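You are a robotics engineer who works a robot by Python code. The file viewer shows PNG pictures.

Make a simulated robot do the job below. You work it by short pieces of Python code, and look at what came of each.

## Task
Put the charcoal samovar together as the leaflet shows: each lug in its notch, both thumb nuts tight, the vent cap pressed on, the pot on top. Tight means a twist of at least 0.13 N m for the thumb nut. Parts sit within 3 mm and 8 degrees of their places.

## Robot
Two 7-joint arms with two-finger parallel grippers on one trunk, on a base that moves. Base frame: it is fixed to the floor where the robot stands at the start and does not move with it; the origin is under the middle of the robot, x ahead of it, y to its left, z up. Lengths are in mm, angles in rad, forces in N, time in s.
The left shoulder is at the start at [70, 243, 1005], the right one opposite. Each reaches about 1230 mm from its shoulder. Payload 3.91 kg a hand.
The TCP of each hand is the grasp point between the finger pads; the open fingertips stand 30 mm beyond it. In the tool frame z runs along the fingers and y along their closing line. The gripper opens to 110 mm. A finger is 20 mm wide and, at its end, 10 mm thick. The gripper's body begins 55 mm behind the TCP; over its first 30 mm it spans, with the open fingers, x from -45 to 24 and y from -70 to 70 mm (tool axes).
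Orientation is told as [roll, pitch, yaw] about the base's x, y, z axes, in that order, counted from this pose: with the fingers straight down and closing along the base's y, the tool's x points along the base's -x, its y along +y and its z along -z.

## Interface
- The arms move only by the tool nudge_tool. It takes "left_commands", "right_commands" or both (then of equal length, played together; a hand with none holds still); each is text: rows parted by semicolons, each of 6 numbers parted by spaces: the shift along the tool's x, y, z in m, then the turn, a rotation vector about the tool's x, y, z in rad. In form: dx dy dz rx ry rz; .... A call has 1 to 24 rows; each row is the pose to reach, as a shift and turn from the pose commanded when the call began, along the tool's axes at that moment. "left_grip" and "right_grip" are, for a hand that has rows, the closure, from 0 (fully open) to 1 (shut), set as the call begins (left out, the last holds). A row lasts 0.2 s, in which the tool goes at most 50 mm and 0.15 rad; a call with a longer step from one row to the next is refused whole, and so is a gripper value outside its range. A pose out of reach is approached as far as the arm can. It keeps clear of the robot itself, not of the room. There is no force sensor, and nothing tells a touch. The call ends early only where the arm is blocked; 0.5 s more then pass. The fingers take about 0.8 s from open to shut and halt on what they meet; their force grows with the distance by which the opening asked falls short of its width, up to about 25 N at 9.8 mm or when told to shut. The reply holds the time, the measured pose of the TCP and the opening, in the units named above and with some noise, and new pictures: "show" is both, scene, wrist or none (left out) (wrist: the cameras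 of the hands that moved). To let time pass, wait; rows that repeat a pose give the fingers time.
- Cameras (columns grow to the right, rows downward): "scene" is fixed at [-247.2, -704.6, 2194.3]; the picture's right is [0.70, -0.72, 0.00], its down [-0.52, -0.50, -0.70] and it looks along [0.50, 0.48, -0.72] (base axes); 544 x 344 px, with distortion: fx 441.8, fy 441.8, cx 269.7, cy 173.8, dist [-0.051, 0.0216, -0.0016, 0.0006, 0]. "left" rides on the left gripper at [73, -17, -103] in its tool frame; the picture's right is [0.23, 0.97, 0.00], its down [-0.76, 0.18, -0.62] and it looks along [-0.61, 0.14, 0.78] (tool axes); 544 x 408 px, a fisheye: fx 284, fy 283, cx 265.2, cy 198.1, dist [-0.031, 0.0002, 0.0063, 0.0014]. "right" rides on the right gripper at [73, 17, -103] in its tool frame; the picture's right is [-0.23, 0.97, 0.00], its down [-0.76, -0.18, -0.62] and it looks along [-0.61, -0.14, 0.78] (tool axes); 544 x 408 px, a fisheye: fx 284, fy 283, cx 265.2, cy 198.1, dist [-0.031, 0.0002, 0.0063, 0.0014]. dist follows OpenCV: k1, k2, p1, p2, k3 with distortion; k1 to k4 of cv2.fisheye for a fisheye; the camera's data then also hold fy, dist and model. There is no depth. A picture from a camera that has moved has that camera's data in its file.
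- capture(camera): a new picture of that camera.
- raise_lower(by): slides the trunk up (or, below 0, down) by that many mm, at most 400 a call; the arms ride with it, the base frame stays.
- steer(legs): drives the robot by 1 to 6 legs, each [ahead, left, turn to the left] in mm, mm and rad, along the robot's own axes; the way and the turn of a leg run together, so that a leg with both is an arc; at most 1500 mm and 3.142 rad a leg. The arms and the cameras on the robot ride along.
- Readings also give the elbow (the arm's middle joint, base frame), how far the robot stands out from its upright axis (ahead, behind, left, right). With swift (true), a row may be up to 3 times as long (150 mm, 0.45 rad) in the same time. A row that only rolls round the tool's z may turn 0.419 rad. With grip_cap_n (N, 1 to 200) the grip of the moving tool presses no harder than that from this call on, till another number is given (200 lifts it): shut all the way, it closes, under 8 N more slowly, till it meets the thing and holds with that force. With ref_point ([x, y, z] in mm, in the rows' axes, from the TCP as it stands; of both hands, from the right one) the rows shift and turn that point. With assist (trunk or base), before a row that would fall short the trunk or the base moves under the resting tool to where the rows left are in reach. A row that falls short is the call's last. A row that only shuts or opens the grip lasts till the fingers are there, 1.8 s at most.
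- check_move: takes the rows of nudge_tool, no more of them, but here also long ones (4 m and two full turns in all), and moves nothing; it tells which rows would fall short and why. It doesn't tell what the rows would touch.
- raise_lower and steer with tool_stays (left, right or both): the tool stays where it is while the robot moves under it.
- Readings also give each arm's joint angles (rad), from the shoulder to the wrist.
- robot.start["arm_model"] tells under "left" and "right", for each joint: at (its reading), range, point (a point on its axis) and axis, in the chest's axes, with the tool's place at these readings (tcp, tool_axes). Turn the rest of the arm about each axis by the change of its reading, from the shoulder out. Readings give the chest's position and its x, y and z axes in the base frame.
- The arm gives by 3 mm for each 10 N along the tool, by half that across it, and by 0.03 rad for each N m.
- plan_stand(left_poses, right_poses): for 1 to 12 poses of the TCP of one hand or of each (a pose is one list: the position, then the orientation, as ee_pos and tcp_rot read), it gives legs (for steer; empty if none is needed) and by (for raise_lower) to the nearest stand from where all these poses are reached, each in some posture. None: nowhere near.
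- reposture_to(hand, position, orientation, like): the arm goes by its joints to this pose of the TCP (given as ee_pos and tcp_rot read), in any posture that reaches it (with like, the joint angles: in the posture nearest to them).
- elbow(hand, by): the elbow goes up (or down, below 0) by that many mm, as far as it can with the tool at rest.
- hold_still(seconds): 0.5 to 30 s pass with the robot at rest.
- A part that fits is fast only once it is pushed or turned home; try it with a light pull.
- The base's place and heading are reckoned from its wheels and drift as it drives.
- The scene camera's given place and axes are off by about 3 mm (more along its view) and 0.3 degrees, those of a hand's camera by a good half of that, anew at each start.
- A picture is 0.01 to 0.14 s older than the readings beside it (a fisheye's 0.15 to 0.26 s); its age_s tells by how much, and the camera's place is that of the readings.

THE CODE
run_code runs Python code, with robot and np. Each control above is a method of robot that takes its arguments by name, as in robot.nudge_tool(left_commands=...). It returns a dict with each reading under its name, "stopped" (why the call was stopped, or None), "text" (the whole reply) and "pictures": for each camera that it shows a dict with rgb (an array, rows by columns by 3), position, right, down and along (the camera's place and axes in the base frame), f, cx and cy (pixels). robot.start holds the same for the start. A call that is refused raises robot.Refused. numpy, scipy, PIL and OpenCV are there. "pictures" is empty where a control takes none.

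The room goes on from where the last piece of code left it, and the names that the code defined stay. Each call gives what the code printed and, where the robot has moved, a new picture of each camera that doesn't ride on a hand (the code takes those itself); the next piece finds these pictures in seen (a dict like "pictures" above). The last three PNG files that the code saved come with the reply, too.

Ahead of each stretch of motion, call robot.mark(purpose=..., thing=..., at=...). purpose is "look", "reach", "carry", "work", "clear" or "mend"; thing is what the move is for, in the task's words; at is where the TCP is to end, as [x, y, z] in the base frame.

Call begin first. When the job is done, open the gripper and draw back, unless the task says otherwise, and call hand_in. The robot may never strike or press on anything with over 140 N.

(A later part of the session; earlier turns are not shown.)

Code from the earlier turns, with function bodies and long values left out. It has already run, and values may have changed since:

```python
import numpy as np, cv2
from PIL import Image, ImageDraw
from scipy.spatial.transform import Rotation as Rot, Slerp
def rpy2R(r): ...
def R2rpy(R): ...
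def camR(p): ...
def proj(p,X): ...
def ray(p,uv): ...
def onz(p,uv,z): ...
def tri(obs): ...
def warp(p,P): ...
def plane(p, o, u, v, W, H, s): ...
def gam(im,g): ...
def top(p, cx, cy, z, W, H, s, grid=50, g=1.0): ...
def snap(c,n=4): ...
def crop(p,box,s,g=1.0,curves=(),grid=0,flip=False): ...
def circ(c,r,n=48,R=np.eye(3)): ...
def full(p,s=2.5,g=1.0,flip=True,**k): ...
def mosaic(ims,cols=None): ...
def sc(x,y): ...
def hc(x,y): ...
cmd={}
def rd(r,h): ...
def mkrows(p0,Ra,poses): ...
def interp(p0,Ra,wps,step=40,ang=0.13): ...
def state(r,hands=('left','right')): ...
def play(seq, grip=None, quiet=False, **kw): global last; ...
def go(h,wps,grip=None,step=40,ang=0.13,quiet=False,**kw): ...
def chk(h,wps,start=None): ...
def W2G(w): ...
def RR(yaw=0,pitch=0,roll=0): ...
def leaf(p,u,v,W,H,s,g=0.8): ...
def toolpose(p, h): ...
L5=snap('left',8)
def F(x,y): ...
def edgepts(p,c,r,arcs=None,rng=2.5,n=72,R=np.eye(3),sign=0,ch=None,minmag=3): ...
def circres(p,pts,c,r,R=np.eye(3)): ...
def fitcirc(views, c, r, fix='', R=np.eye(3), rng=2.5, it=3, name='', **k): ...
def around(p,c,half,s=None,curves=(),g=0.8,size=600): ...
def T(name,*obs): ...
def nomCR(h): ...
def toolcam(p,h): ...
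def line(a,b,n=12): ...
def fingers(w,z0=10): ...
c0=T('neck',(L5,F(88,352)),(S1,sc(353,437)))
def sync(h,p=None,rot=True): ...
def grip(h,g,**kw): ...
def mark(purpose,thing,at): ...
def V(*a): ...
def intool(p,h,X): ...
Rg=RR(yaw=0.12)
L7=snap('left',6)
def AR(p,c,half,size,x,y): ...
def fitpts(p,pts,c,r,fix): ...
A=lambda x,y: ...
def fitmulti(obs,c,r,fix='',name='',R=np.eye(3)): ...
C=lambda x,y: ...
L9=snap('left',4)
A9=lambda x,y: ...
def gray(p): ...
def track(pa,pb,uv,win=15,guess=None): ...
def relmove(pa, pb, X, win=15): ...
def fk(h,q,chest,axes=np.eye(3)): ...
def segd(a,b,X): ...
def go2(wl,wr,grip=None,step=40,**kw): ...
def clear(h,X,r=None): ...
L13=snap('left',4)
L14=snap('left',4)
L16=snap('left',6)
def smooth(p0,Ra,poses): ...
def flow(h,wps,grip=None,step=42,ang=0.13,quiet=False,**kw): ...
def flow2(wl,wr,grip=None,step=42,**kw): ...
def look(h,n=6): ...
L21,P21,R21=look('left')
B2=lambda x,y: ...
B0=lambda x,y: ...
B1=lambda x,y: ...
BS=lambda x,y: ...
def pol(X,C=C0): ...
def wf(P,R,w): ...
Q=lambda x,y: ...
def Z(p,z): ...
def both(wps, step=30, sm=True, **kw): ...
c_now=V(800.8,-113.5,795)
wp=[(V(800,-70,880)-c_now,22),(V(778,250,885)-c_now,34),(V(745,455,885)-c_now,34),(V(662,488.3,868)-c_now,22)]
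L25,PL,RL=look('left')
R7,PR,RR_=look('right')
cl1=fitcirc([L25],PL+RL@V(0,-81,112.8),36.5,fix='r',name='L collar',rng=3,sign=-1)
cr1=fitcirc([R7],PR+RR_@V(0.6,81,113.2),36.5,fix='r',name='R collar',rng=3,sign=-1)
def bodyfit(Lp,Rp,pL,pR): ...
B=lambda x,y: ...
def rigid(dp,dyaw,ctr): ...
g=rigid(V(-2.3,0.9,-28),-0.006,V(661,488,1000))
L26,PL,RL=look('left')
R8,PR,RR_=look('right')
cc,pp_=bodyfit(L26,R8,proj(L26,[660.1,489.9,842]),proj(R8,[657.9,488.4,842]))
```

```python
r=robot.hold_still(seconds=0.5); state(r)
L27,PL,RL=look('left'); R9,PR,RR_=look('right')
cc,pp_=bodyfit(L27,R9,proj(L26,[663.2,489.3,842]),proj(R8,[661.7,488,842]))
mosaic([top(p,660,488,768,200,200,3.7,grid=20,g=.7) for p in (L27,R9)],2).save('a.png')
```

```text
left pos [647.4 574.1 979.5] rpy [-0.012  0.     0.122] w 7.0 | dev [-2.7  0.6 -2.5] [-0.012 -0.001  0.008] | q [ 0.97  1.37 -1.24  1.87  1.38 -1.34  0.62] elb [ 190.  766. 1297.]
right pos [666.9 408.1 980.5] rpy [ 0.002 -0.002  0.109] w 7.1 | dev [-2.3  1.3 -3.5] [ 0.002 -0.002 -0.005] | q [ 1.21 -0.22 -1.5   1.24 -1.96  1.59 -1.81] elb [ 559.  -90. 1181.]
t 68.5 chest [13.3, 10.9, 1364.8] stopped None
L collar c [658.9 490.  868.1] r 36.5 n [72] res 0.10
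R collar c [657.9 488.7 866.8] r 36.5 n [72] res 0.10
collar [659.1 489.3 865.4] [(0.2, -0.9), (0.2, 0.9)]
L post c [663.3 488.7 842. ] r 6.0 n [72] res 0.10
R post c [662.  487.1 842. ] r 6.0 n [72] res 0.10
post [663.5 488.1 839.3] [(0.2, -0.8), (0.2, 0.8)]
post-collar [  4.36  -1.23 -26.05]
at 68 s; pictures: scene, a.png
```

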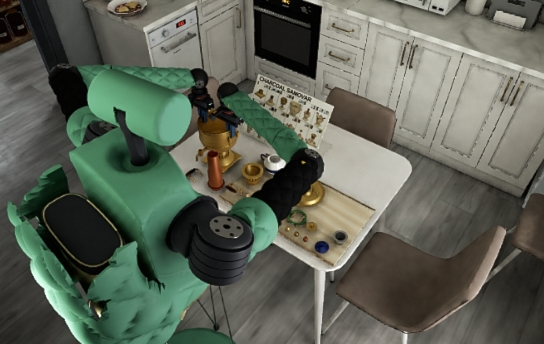

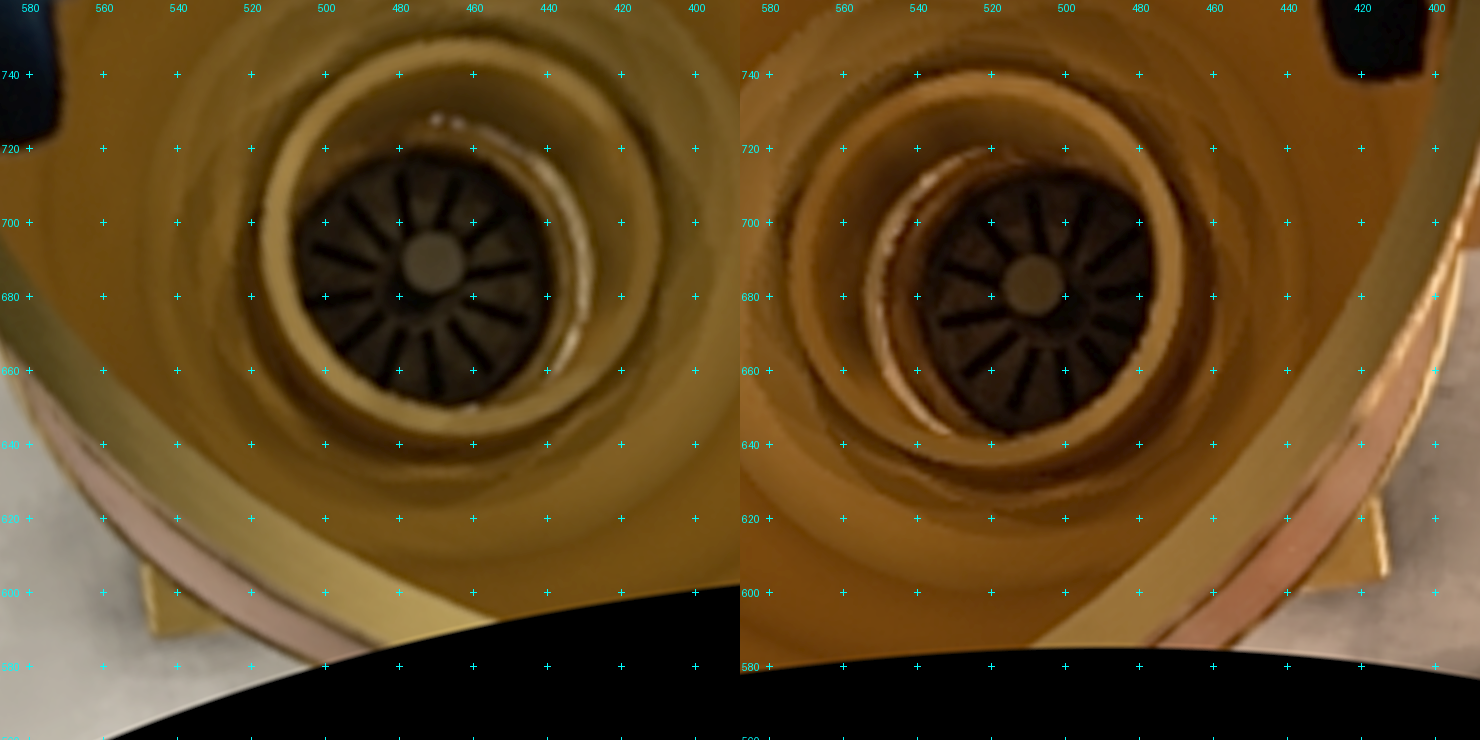

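```python
g=rigid(V(3.6,-1.2,-1),0,V(661,488,1000))
play({h:interp(*cmd[h],[g[h]],2)+[g[h]] for h in g})
L28,PL,RL=look('left'); R10,PR,RR_=look('right')
cc,pp_=bodyfit(L28,R10,proj(L28,[663.2,489.,842]),proj(R10,[661.7,487.5,842]))
```

```text
left pos [653.  570.5 978.3] rpy [-0.012  0.     0.119] w 7.0 | dev [-0.7 -1.8 -2.7] [-0.012 -0.001  0.005] | q [ 0.97  1.36 -1.24  1.86  1.38 -1.35  0.62] elb [ 196.  762. 1291.]
right pos [670.  407.5 978.9] rpy [ 0.002 -0.002  0.107] w 7.1 | dev [-2.8  1.9 -4.1] [ 0.002 -0.002 -0.007] | q [ 1.21 -0.22 -1.5   1.24 -1.96  1.58 -1.82] elb [ 559.  -96. 1181.]
t 69.1 chest [13.8, 10.6, 1363.0] stopped None
L collar c [662.4 489.4 866.7] r 36.5 n [72] res 0.10
R collar c [662.  488.4 864.9] r 36.5 n [72] res 0.10
collar [662.8 488.8 864.2] [(0.1, -0.6), (0.1, 0.6)]
L post c [664.  489.2 842. ] r 6.0 n [72] res 0.10
R post c [663.5 487.1 842. ] r 6.0 n [72] res 0.10
post [664.9 488.3 838.3] [(0.1, -0.4), (0.1, 0.4)]
post-collar [  2.16  -0.46 -25.94]
at 69 s; pictures: scene
```

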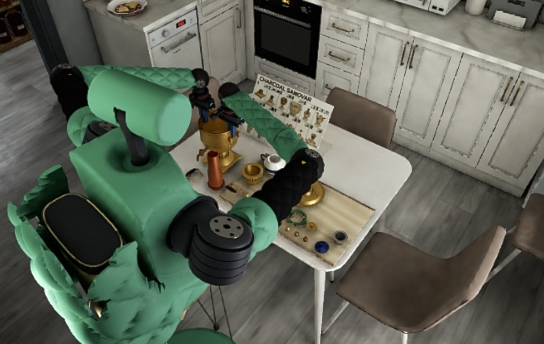

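```python
g=rigid(V(1.5,-0.4,-1),0,V(661,488,1000)); g2=rigid(V(1.5,-0.4,-16),0,V(661,488,1000))
play({h:interp(*cmd[h],[g[h],g2[h]],3)+[g2[h]] for h in g})
L29,PL,RL=look('left'); R11,PR,RR_=look('right')
cc,pp_=bodyfit(L29,R11,proj(L29,[664,489.,842]),proj(R11,[663,487.5,842]))
mosaic([around(L29,cc,45,size=760,g=.6,curves=[circ(pp_,6)]),around(R11,cc,45,size=760,g=.6,curves=[circ(pp_,6)])],2).save('a.png')
```

```text
left pos [653.  570.5 965.8] rpy [-0.008  0.002  0.122] w 7.0 | dev [-2.2 -1.4  0.8] [-0.008  0.001  0.008] | q [ 0.96  1.35 -1.25  1.85  1.37 -1.33  0.62] elb [ 200.  764. 1288.]
right pos [672.1 406.4 967.4] rpy [ 0.005 -0.003  0.11 ] w 7.1 | dev [-2.2  1.2  0.4] [ 0.005 -0.002 -0.004] | q [ 1.2  -0.22 -1.51  1.22 -1.97  1.56 -1.83] elb [ 556.  -90. 1178.]
t 70.7 chest [12.0, 9.5, 1363.4] stopped None
L collar c [662.8 488.1 852.5] r 36.5 n [72] res 0.10
R collar c [660.4 487.6 852.5] r 36.5 n [72] res 0.11
collar [661.7 488.  852.1] [(0.3, -1.4), (0.3, 1.4)]
L post c [662.4 487.8 842. ] r 6.0 n [72] res 0.08
R post c [660.  486.8 842. ] r 6.0 n [72] res 0.09
post [661.6 487.4 840.8] [(0.3, -1.3), (0.3, 1.3)]
post-collar [ -0.11  -0.52 -11.28]
at 71 s; pictures: scene, a.png
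```

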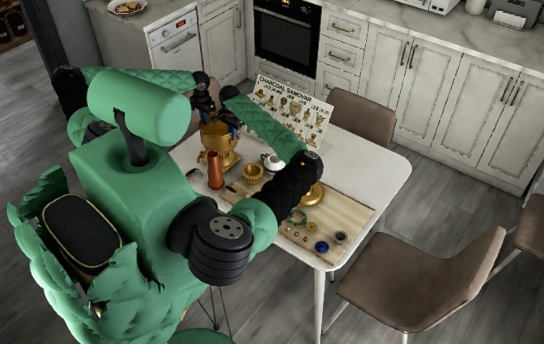

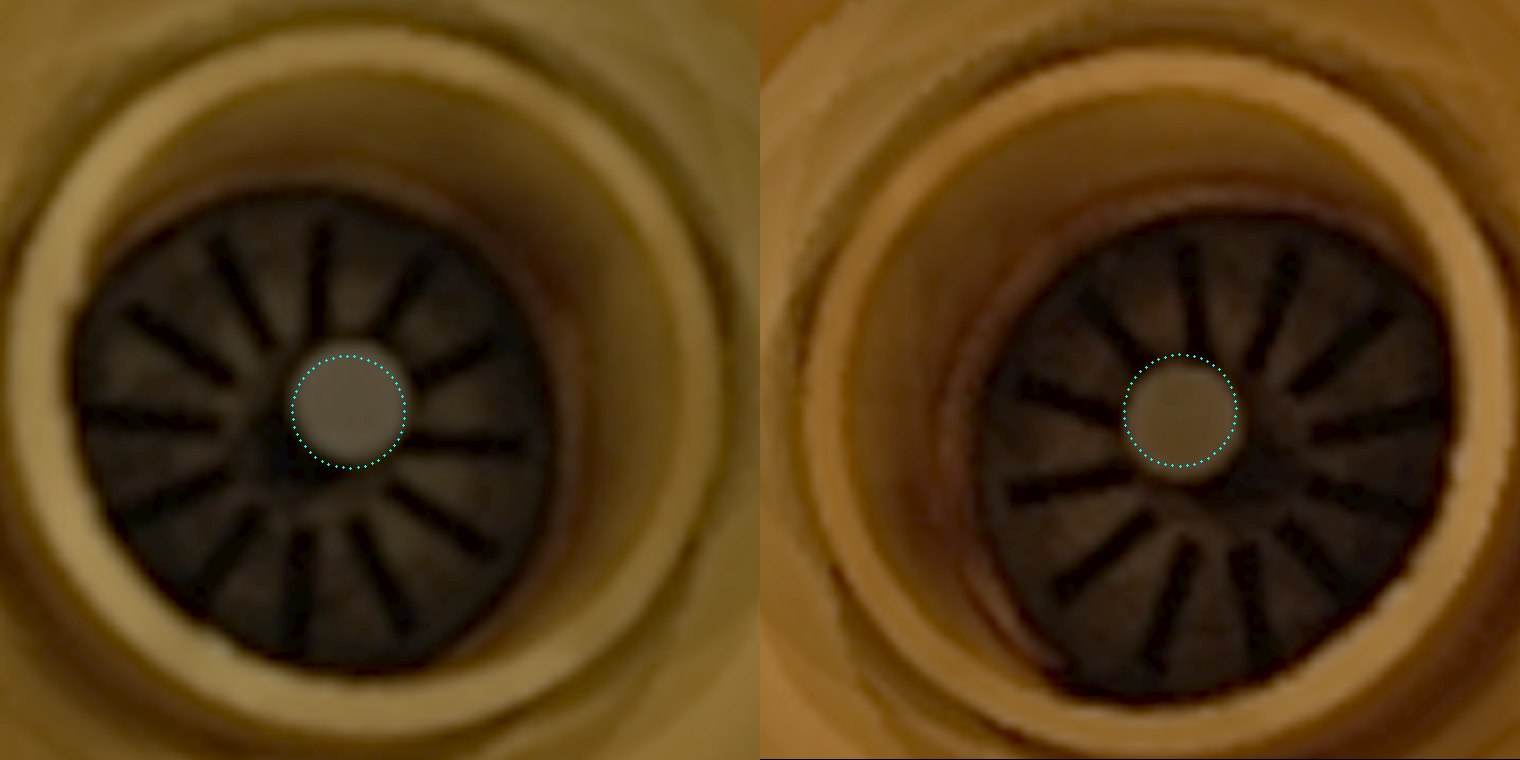

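```python
c25=V(660.5,489.4,897.5)
B=lambda x,y:AR(L25,c25,45,760,x,y-760)
inn=fitmulti([(L25,[B(66,1150),B(360,850),B(672,1150),B(370,1462),B(150,1365),B(580,930)])],c25,31,'xyz','bore top')
bb=fitmulti([(L25,[B(135,975),B(300,912),B(480,965),B(598,1190),B(560,1340)])],c25-[0,0,20],inn[1],'xy','bore bottom')
bb=fitmulti([(L25,[B(135,975),B(300,912),B(480,965),B(598,1190),B(560,1340)])],c25-[0,0,20],inn[1],'r','bore bottom')
T('lug outer top R',(L7,A(520,935)),(L9,A9(520,862)),(L5,AR(L5,c0,35,600,150,492)))
T('lug outer top L',(L7,A(358,900)),(L9,A9(340,828)),(L5,AR(L5,c0,35,600,116,515)))
S4=snap('scene',8)
around(S4,[662,488,860],35,size=700,g=.7).save('a.png')
```

```text
bore top [660.5 489.4 897.5  31.7] [ 0.8  0.9  0.2 -0.7 -0.3 -0.4]
bore bottom [660.5 489.4 880.9  30.7] [ 0.  -0.  -0.1  0.2 -0.1]
bore bottom [663.1 487.6 873.3  31.7] [ 0.  -0.  -0.1  0.2 -0.1]
lug outer top R [621.6 475.  832.8] [(-0.8, 2.8), (0.4, -3.3), (0.3, -0.1)]
lug outer top L [619.4 491.4 828.3] [(0.0, 1.7), (0.8, -4.6), (-0.3, 0.8)]
at 71 s; pictures: a.png
```

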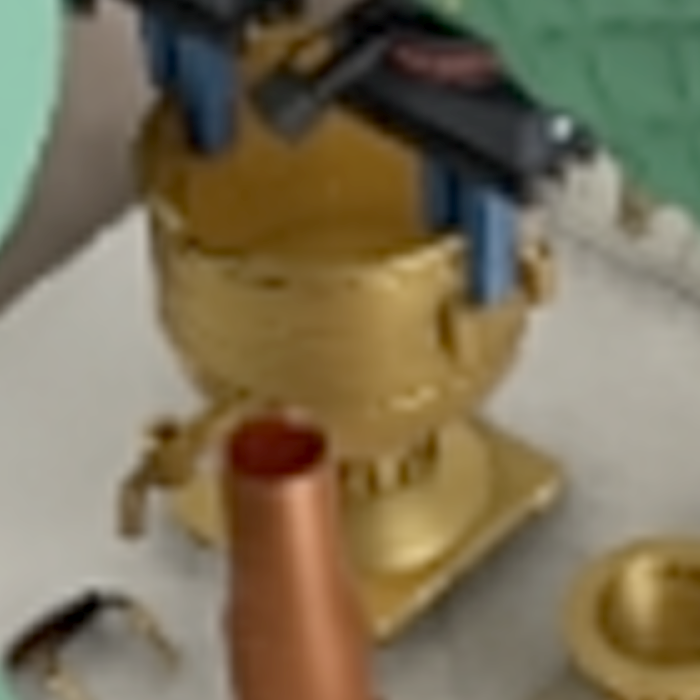

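```python
mark('clear','body',cmd['right'][0]+[0,0,70])
play({h:[cmd[h]]*2 for h in cmd},{'left':W2G(26),'right':W2G(26)},quiet=True)
both([(V(0,0,65),22)],sm=False,quiet=True)
L30,PL,RL=look('left',4); R12,PR,RR_=look('right',4)
Rw=RR(yaw=-0.6,pitch=-0.3)
mark('reach','gasket',[642,4,850])
flow2([([600,600,1050],RR(yaw=-0.1,pitch=-0.1),25),([500,610,1040],Rw,20)],[([665,250,1030],Rg,45),([642,4,850],Rg,42)],grip={'left':W2G(70),'right':W2G(90)})
robot.hold_still(seconds=0.5)
L31,PL,RL=look('left'); R13,PR,RR_=look('right')
full(L31,g=.7).save('a.png'); full(R13,g=.7).save('b.png')
```

```text
left pos [ 496.2  607.9 1038.8] rpy [ 0.001 -0.303 -0.601] w 69.6 | dev [-3.8 -2.1 -1.2] [-0.001 -0.003 -0.001] | q [ 0.91  1.8  -1.31  2.15  1.55 -0.87 -0.25] elb [   8.  778. 1424.]
right pos [641.    2.5 850.6] rpy [-0.001  0.001  0.121] w 89.6 | dev [-1.  -1.5  0.6] [-0.001  0.001  0.001] | q [ 1.05  0.52 -1.56  1.84 -2.08  1.45 -1.91] elb [ 498. -477. 1120.]
t 76.6 chest [8.5, 4.9, 1362.0] stopped None
at 77 s; pictures: scene, a.png, b.png
```

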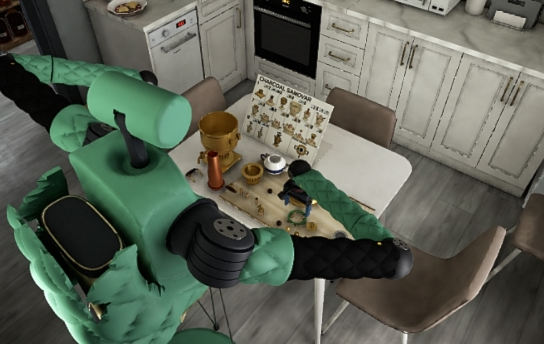

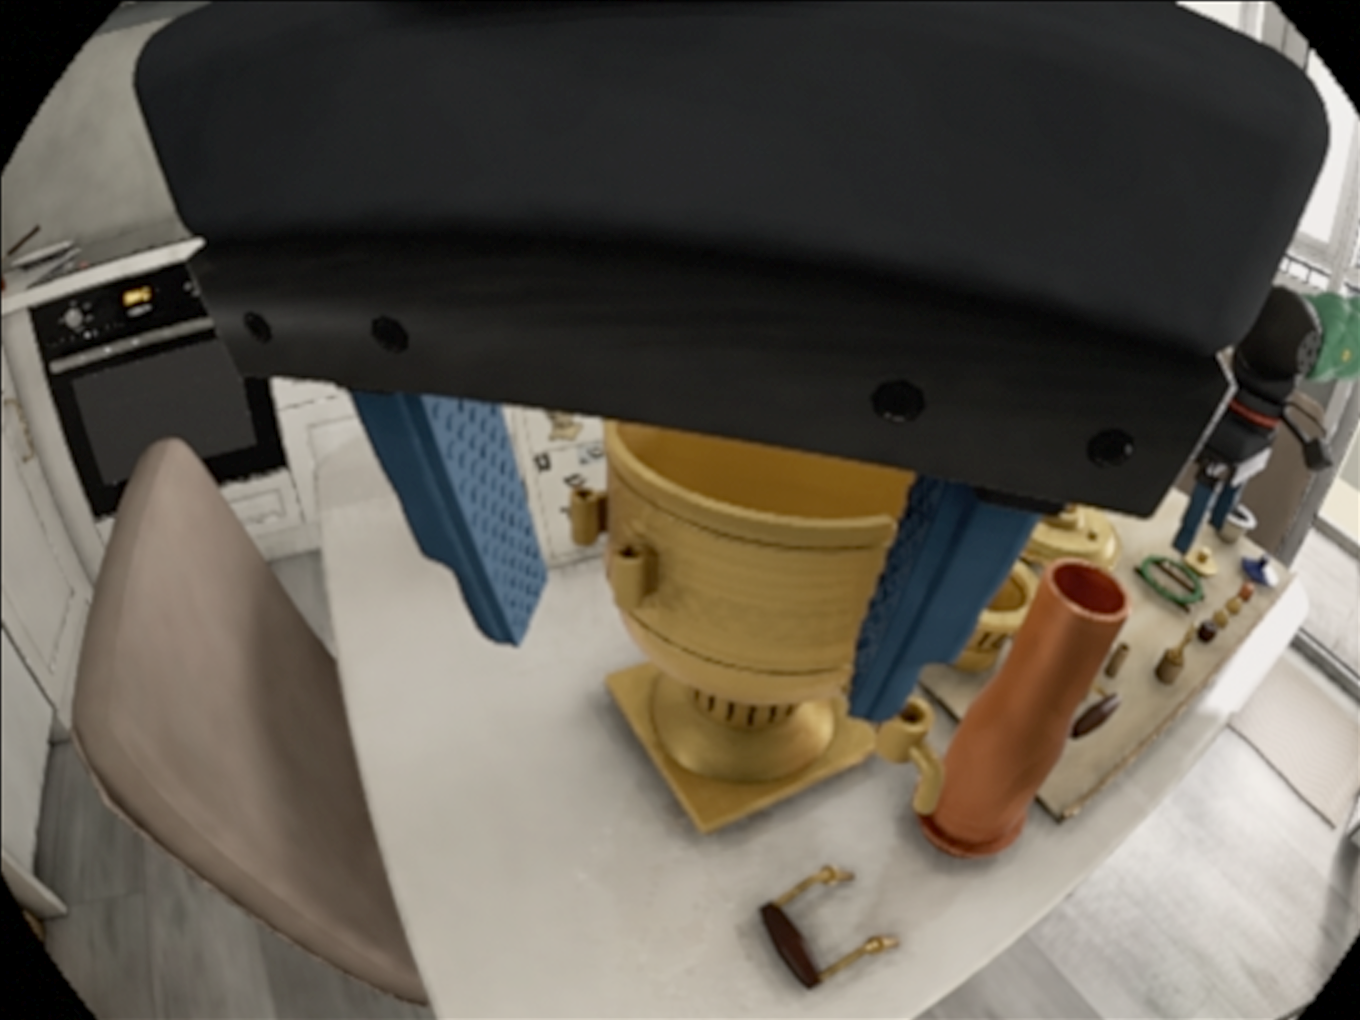

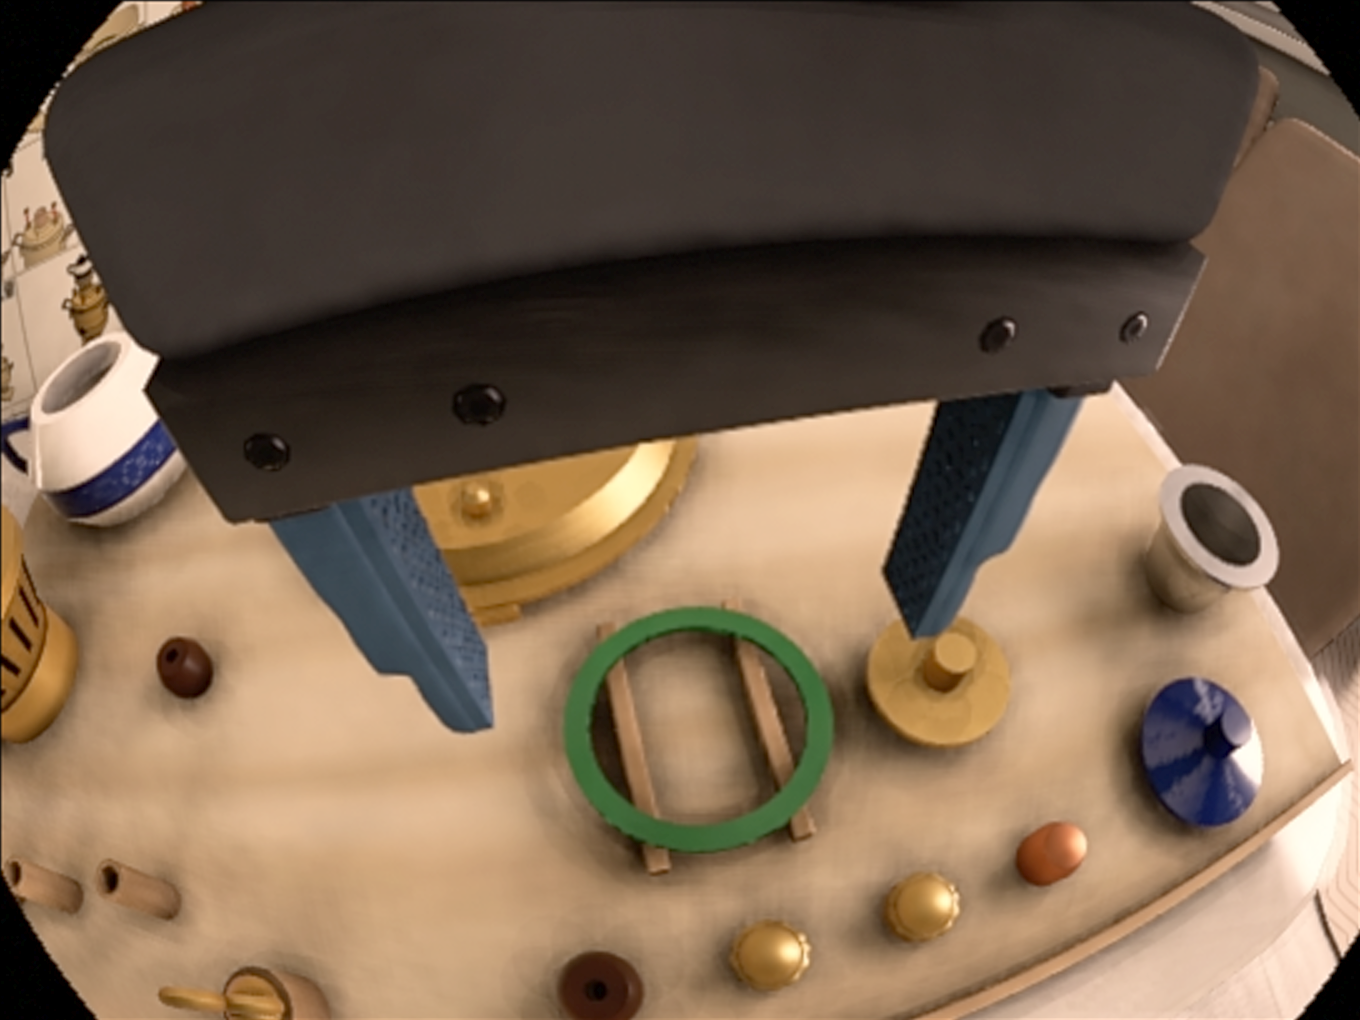

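```python
ga=fitcirc([R13],[645,2,767],38.3,fix='z',name='gasket outer',ch=[1,-1,0],rng=4)
gi=fitcirc([R13],ga[0],30.5,fix='z',name='gasket inner',ch=[-1,1,0],rng=3)
ga2=fitcirc([R13,L13,L14,L16,L5],ga[0],38.3,name='gasket outer all',ch=[1,-1,0],rng=4)
gi2=fitcirc([R13,L13,L14,L16,L5],ga[0],30.5,name='gasket inner all',ch=[-1,1,0],rng=4)
print(intool(R13,'right',ga[0]))
def toolplane(p,P,R,o,u,v,W,H,s,g=.5,step=20):
    o=V(*o);u=V(*u);v=V(*v)
    im=Image.fromarray(gam(plane(p,P+R@o,R@u,R@v,W,H,s),g)); d=ImageDraw.Draw(im)
    for a in range(-200,201,step):
        c=((a-o@u)+W/2)*s; d.text((c-6,2),str(a),fill=(0,255,255))
        for b in range(-300,201,step):
            r_=((b-o@v)+H/2)*s; d.line([c-2,r_,c+2,r_],fill=(0,255,255)); d.line([c,r_-2,c,r_+2],fill=(0,255,255)); d.text((2,r_-5),str(b),fill=(0,255,255))
    return im
S5=snap('scene',8)
mosaic([toolplane(L31,PR,RR_,[20,17,-70],[1,0,0],[0,0,1],220,240,3.3),toolplane(S5,PR,RR_,[20,17,-70],[1,0,0],[0,0,1],220,240,3.3)]).save('a.png')
around(R13,ga[0],70,size=800,g=.7,curves=[circ(*ga),circ(*gi)]).save('b.png')
```

```text
gasket outer c [645.8   1.6 767. ] r 38.4 n [72] res 0.10
gasket inner c [645.4   1.6 767. ] r 30.7 n [72] res 0.20
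gasket outer all c [646.9   1.4 763.9] r 39.1 n [72, 72, 30, 72, 70] res 0.23
gasket inner all c [646.7   1.4 763.8] r 31.2 n [72, 72, 34, 72, 72] res 0.21
[-2.78875315 -0.80525489 83.4140729 ]
at 77 s; pictures: a.png, b.png
```

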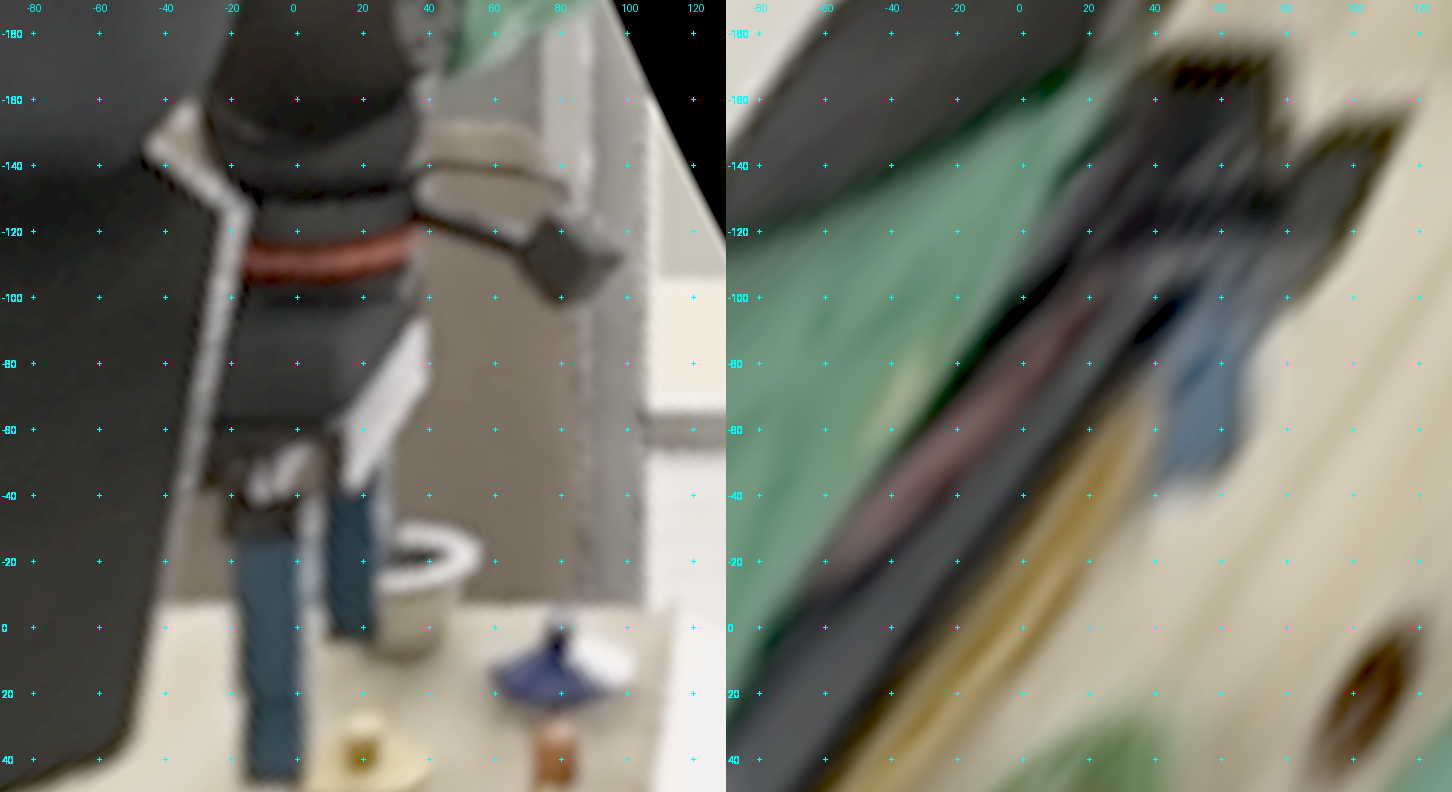

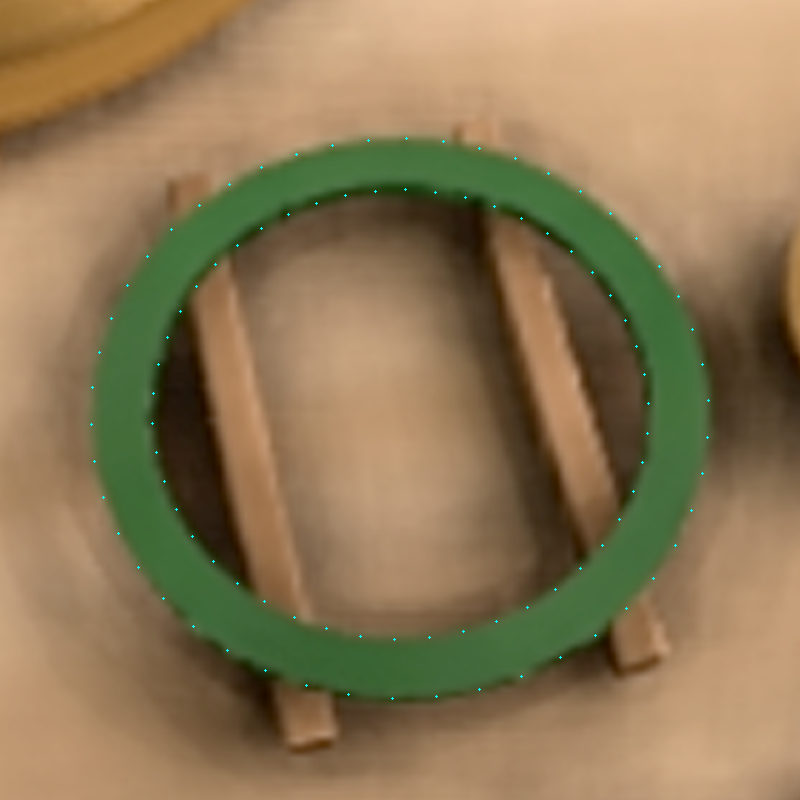

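```python
dm=fitcirc([(R13,[(60,330)]),L13,L14],[657,-80,760],22,name='damper',rng=4)
Rk=RR(yaw=0.12,pitch=0.1)
gc=V(646.4,1.5,763.5)           # ring centre as the right camera sees it
dev=PR-cmd['right'][0]
tg=gc-dev*[1,1,0]-Rk@V(0,0,24.5)
print(tg,dev)
chk('right',[(tg,Rk),(V(662,300,1040),Rk),(V(665,488,1040),Rk),(V(665,488,878),Rk)])
mark('reach','gasket',tg)
flow('right',[(tg+[0,0,22],Rk,20),(tg+[0,0,3],Rk,8)],grip=W2G(85))
R14,PR,RR_=look('right')
ga=fitcirc([R14],gc,38.8,fix='r',name='gasket outer',ch=[1,-1,0],rng=4); print(intool(R14,'right',ga[0]))
gi=fitcirc([R14],gc,31,fix='r',name='gasket inner',ch=[-1,1,0],rng=4); print(intool(R14,'right',gi[0]))
full(R14,g=.7).save('a.png')
```

```text
damper c [649.7 -72.3 768.7] r 22.8 n [40, 46, 55] res 0.27
[647.69870834   3.51216247 787.87760205] [ 1.12962088 -1.71935614  0.42016754]
right hand would fall short: row 4 (row 4: joint 2 at its end (1 is at the shoulder); short by 152.0 mm and 0.0 rad; the last pose is in reach with the trunk moved by -200.0 mm; with assist the robot looks for a place from which the rows are in reach)
right pos [645.8   1.1 790.9] rpy [0.    0.102 0.122] w 84.5 | dev [-1.9 -2.4  0. ] [-0.     0.002  0.002] | q [ 1.    0.48 -1.57  1.7  -2.03  1.42 -2.  ] elb [ 488. -459. 1095.]
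t 78.8 chest [10.0, 4.6, 1364.4] stopped None
gasket outer c [645.4   2.3 763.1] r 38.8 n [72] res 0.12
[-1.20259254  0.92379966 27.60575586]
gasket inner c [645.    2.2 762.8] r 31.0 n [72] res 0.30
[-0.85666004  0.91366838 27.94369467]
at 79 s; pictures: scene, a.png
```

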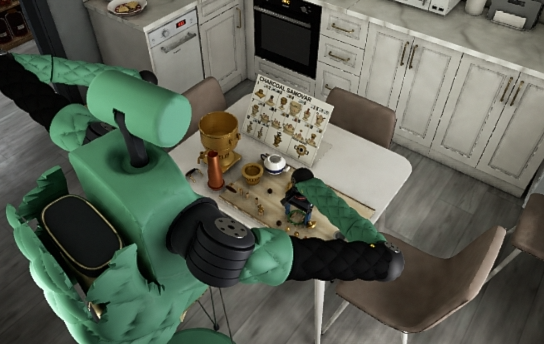

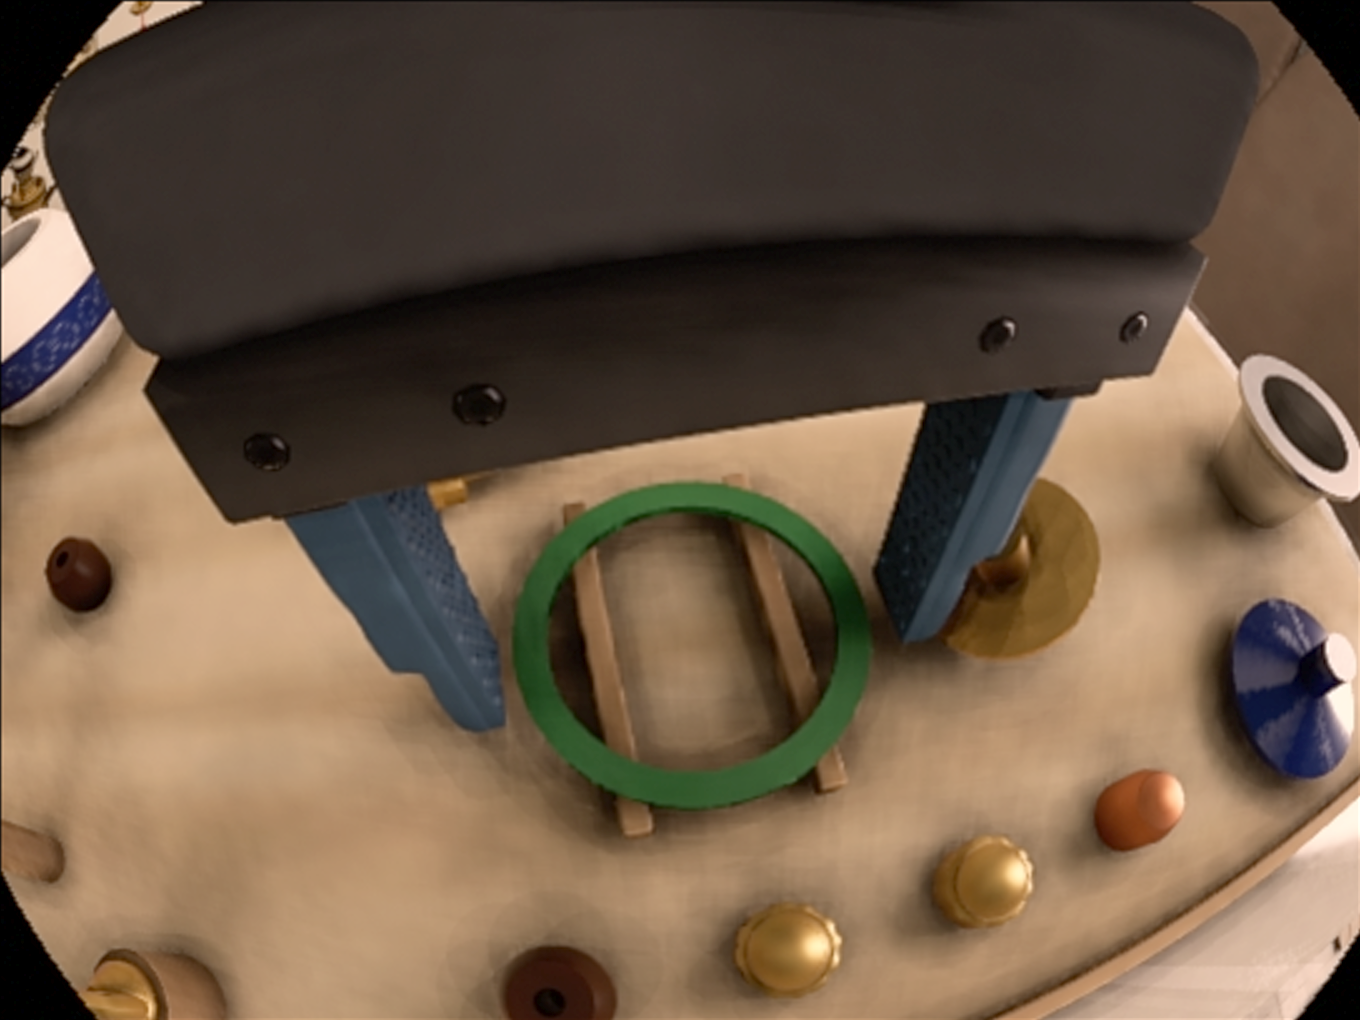

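```python
S6=snap('scene',8); L32,_,_=look('left')
mosaic([around(R13,[650,-72,768],50,size=700,g=.7,curves=[circ(*dm)]),around(R14,[650,-72,768],65,size=700,g=.7,curves=[circ(*dm)]),around(L14,[650,-72,768],50,size=700,g=.7,curves=[circ(*dm)]),around(L32,[650,-40,768],20,size=700,g=.7)],2).save('a.png')
```

```text
at 79 s; pictures: a.png
```

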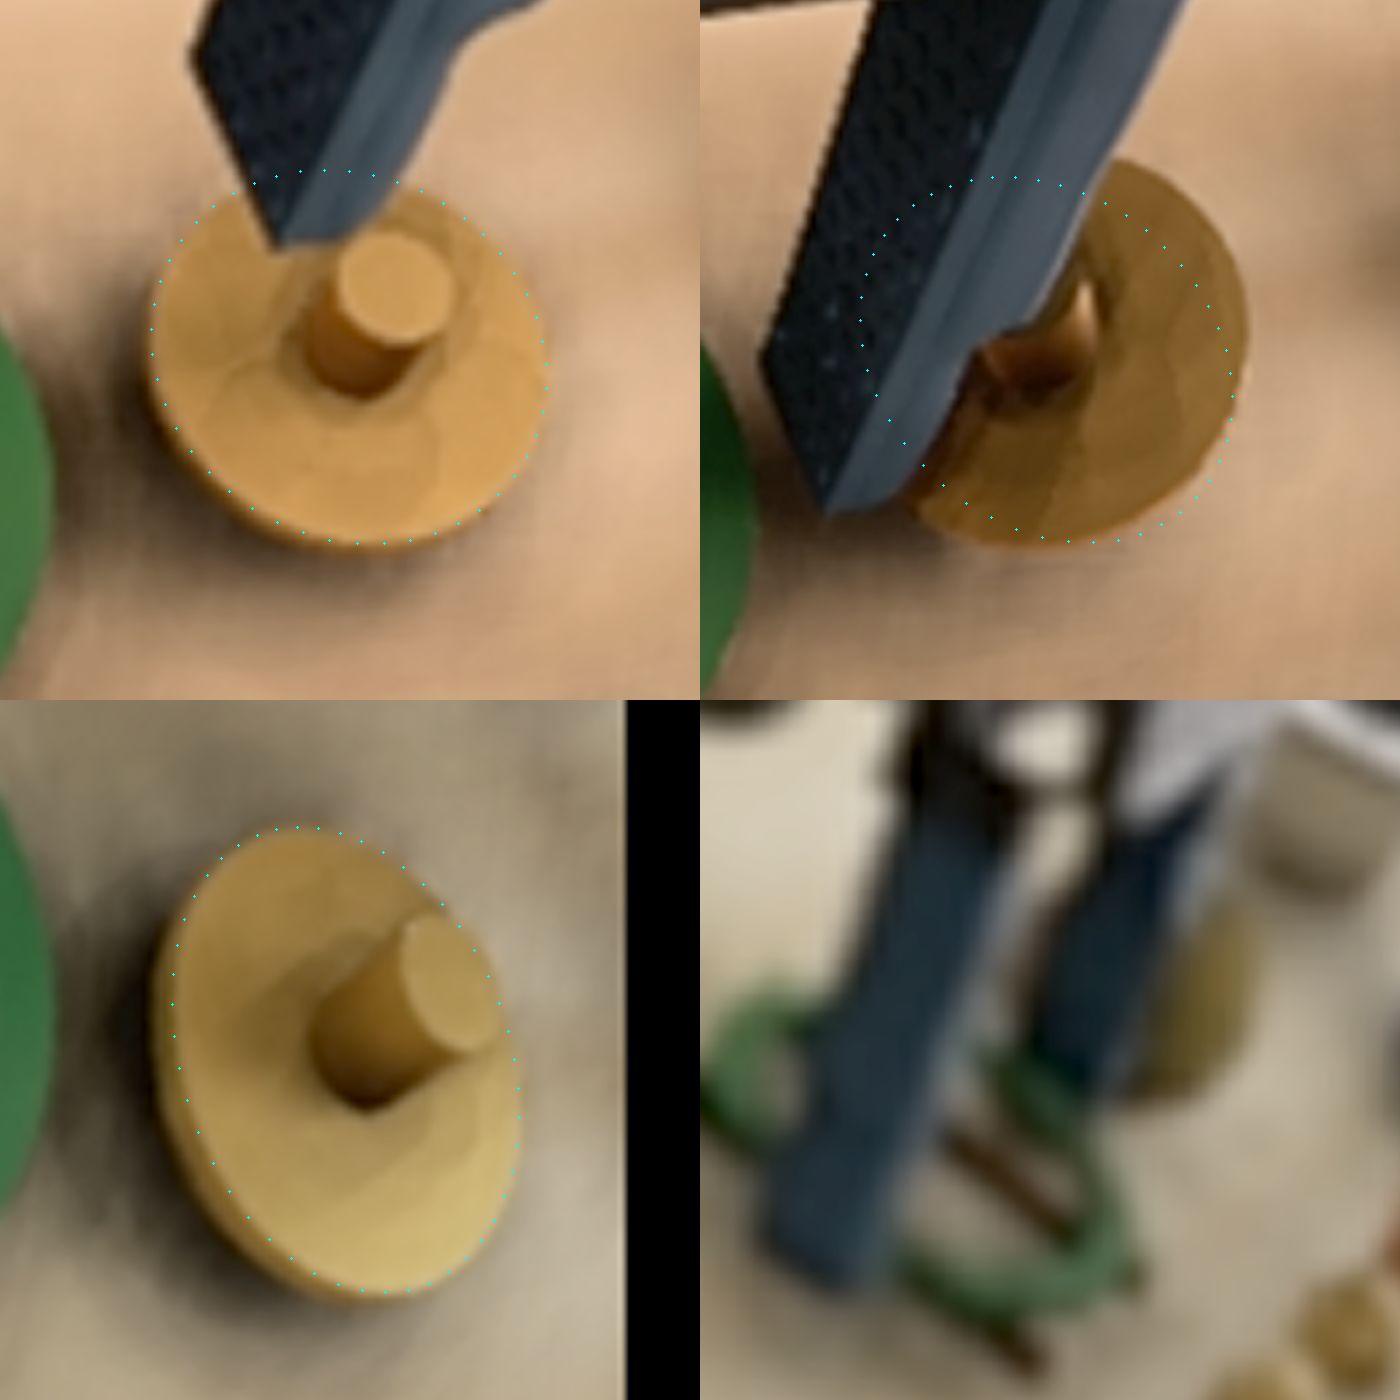

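```python
t=cmd['right'][0]+V(0.5,0.9,0)
play({'right':[(t,Rk)]*4},{'right':W2G(80)},quiet=True)
go('right',[(t-[0,0,3.5],Rk,2),(t-[0,0,3.5],Rk)])
R15,PR,RR_=look('right')
ga=fitcirc([R15],gc,38.8,fix='r',name='gasket outer',ch=[1,-1,0],rng=4); print(intool(R15,'right',ga[0]))
full(R15,g=.7).save('a.png')
```

```text
right pos [647.7   2.6 789.6] rpy [-0.001  0.102  0.122] w 79.5 | dev [-0.5 -1.8  2.2] [-0.001  0.002  0.002] | q [ 1.    0.47 -1.57  1.7  -2.03  1.42 -2.  ] elb [ 485. -456. 1091.]
t 80.4 chest [10.0, 4.6, 1364.5] stopped None
gasket outer c [6.453e+02 4.000e-01 7.654e+02] r 38.8 n [69] res 0.19
[-0.06706003 -0.50042647 24.39530975]
at 80 s; pictures: scene, a.png
```

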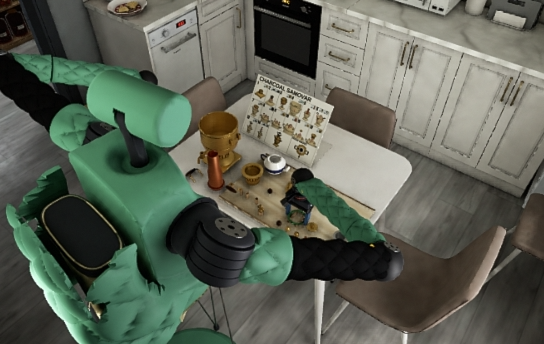

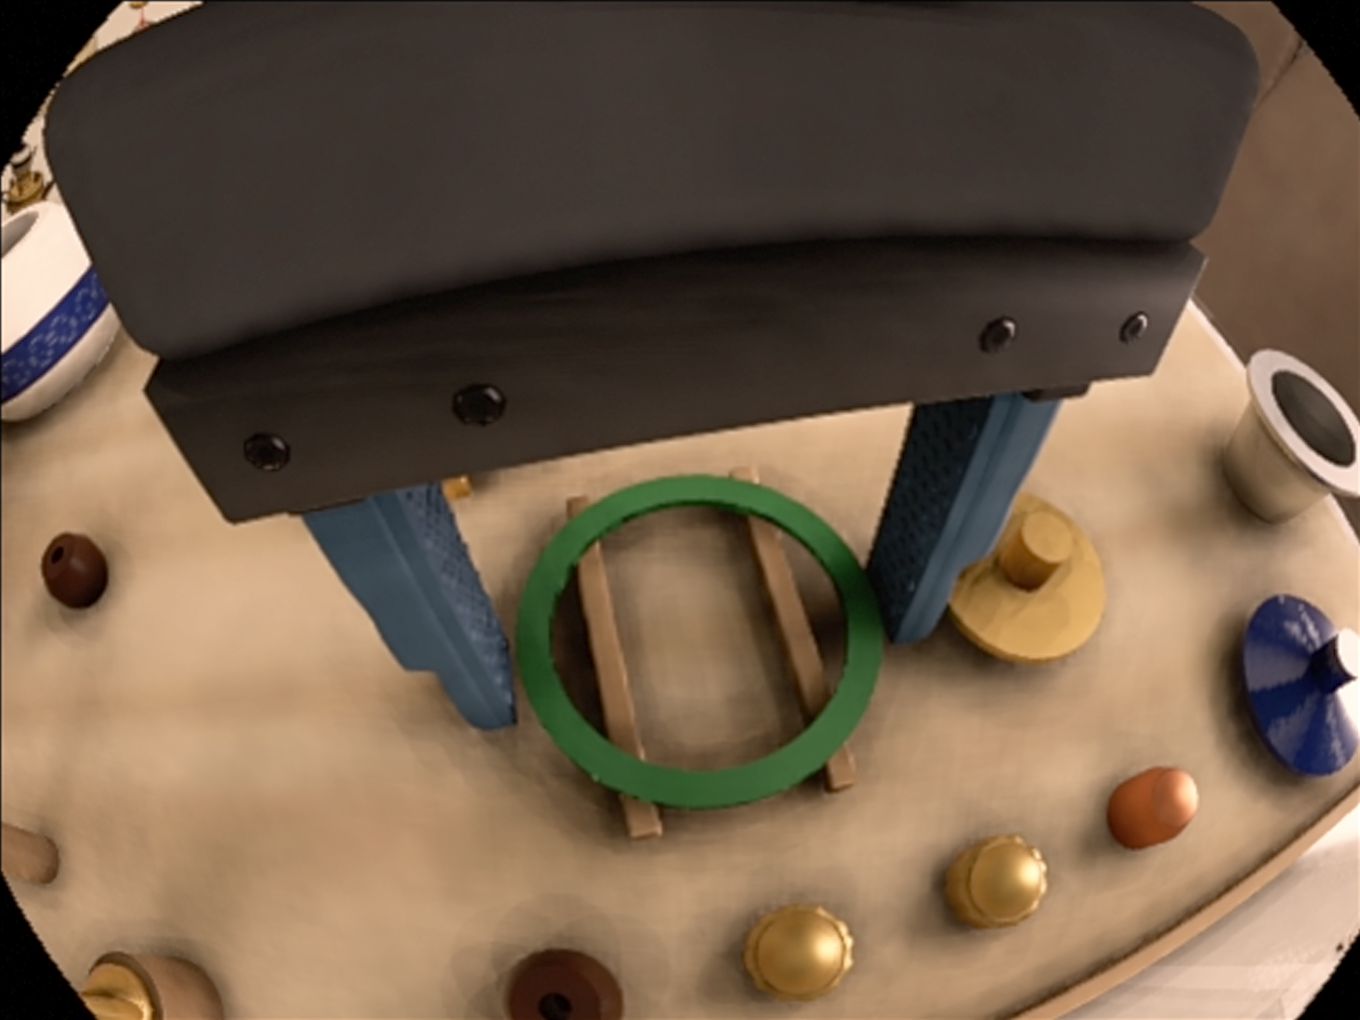

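```python
grip('right',1,grip_cap_n=14)
t=cmd['right'][0].copy()
mark('carry','gasket',[665,488,1040])
flow('right',[(t+[0,0,15],Rk,6),(t+[0,0,60],Rk,18)])
R16,PR,RR_=look('right')
ga=fitcirc([R16],PR+RR_@V(0,0,24.4),38.8,fix='r',name='gasket outer',ch=[1,-1,0],rng=4); print(intool(R16,'right',ga[0]))
full(R16,g=.7,curves=[circ(*ga)]).save('a.png')
def pz(p,R): return [float(v) for v in p]+[float(v) for v in R2rpy(R)]
print(robot.plan_stand(right_poses=[pz([665,488,878],Rk),pz([665,488,1200],Rg),pz([720,-190,820],Rg),pz([560,130,830],Rg)])['text'])
```

```text
right pos [647.2   2.1 789.4] rpy [-0.002  0.105  0.12 ] w 76.2 | dev [-1.  -2.3  2. ] [-0.003  0.005  0.   ] | q [ 1.    0.47 -1.57  1.7  -2.03  1.42 -2.  ] elb [ 485. -456. 1091.]
t 81.4 chest [9.7, 4.6, 1364.5] stopped None
right pos [646.4   1.3 847.1] rpy [-0.004  0.105  0.12 ] w 76.2 | dev [-1.8 -3.1 -0.3] [-0.005  0.004  0.   ] | q [ 1.05  0.5  -1.54  1.78 -1.98  1.49 -1.97] elb [ 497. -465. 1121.]
t 83.7 chest [10.0, 4.6, 1364.5] stopped None
gasket outer c [644.9   1.9 824.7] r 38.8 n [66] res 0.19
[-0.51221896 -0.11448793 22.7940196 ]
legs: [[75.0, 150.0, 0.0]]
by: 0.0
at 84 s; pictures: scene, a.png
```

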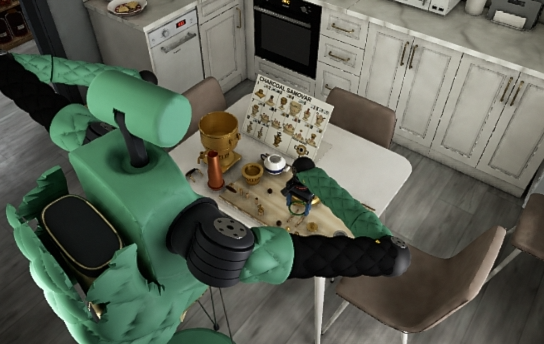

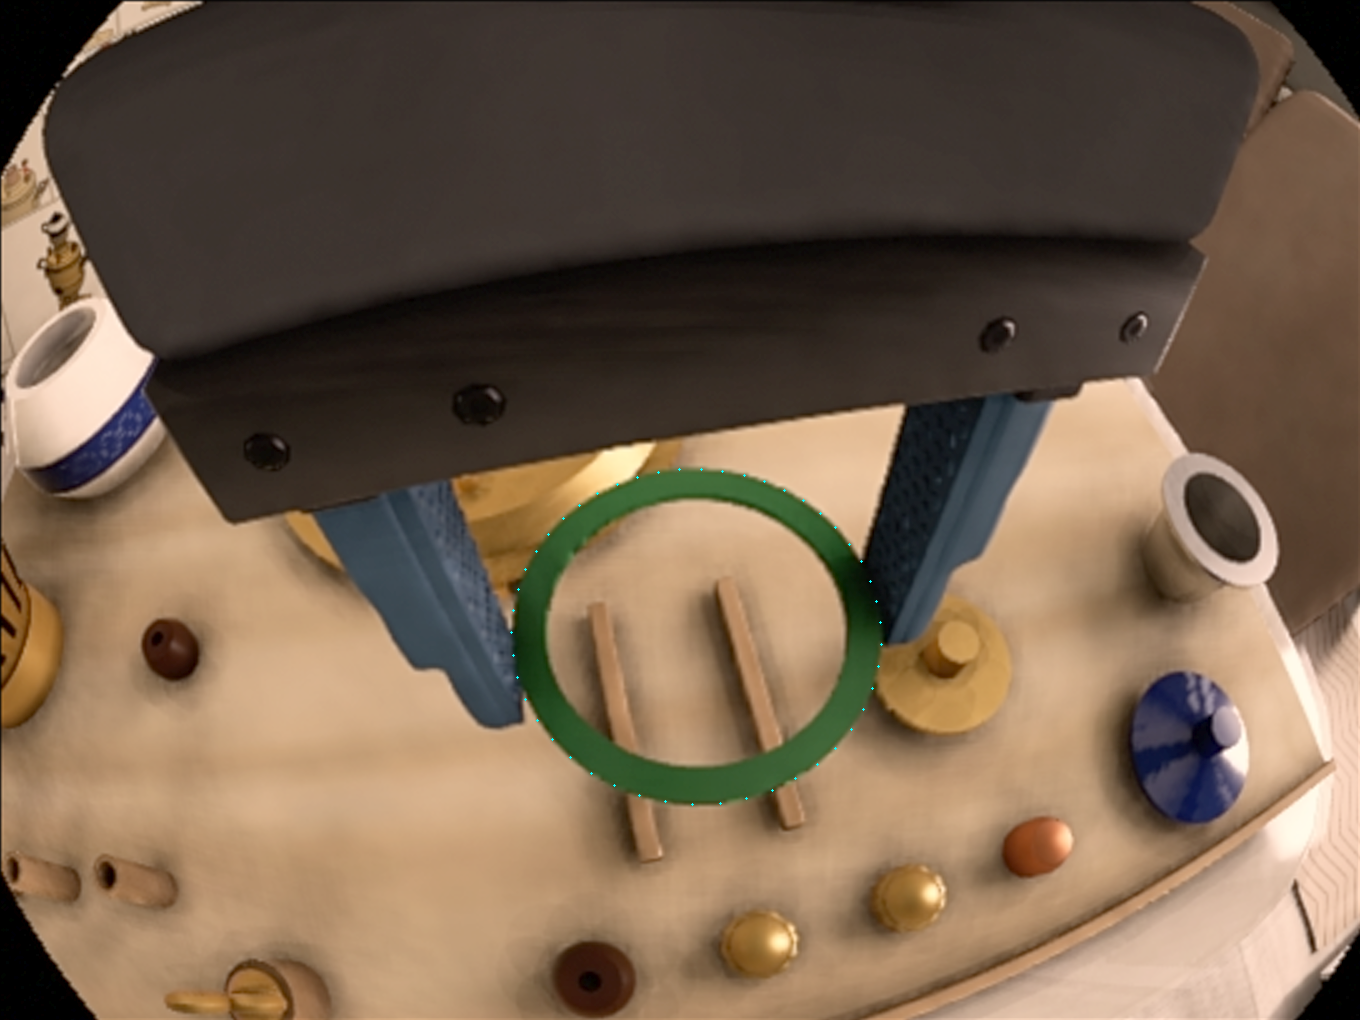

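```python
flow('right',[([660,60,1040],Rk,36)],quiet=True)
r=robot.steer(legs=[[0,250,0]],tool_stays='left'); last=r
print(r['text'])
```

```text
clock: 91.1
left_ee_pos: [495.3, 603.2, 1040.7]
left_tcp_rot: [0.0, -0.302, -0.595]
left_gripper_width: 69.6
left_joint angles: [0.929, 1.477, -1.276, 2.456, 1.129, -1.122, 0.438]
left_elbow: [140.7, 1021.2, 1319.2]
right_ee_pos: [658.6, 304.6, 1039.8]
right_tcp_rot: [-0.002, 0.106, 0.127]
right_gripper_width: 76.2
right_joint angles: [1.223, 0.417, -1.415, 1.859, -1.778, 1.696, -1.848]
right_elbow: [555.6, -180.7, 1199.4]
trunk travel left (down, up): [-810.0, 130.0]
robot x, y, heading: [1.5, 241.5, 0.013]
stands out: [732.0, 270.0, 866.0, 502.0]
chest position: [10.2, 247.1, 1364.5]
chest axes: [[1.0, 0.0058, -0.0078], [-0.0058, 1.0, -0.003], [0.0078, 0.003, 1.0]]
at 91 s; pictures: scene
```

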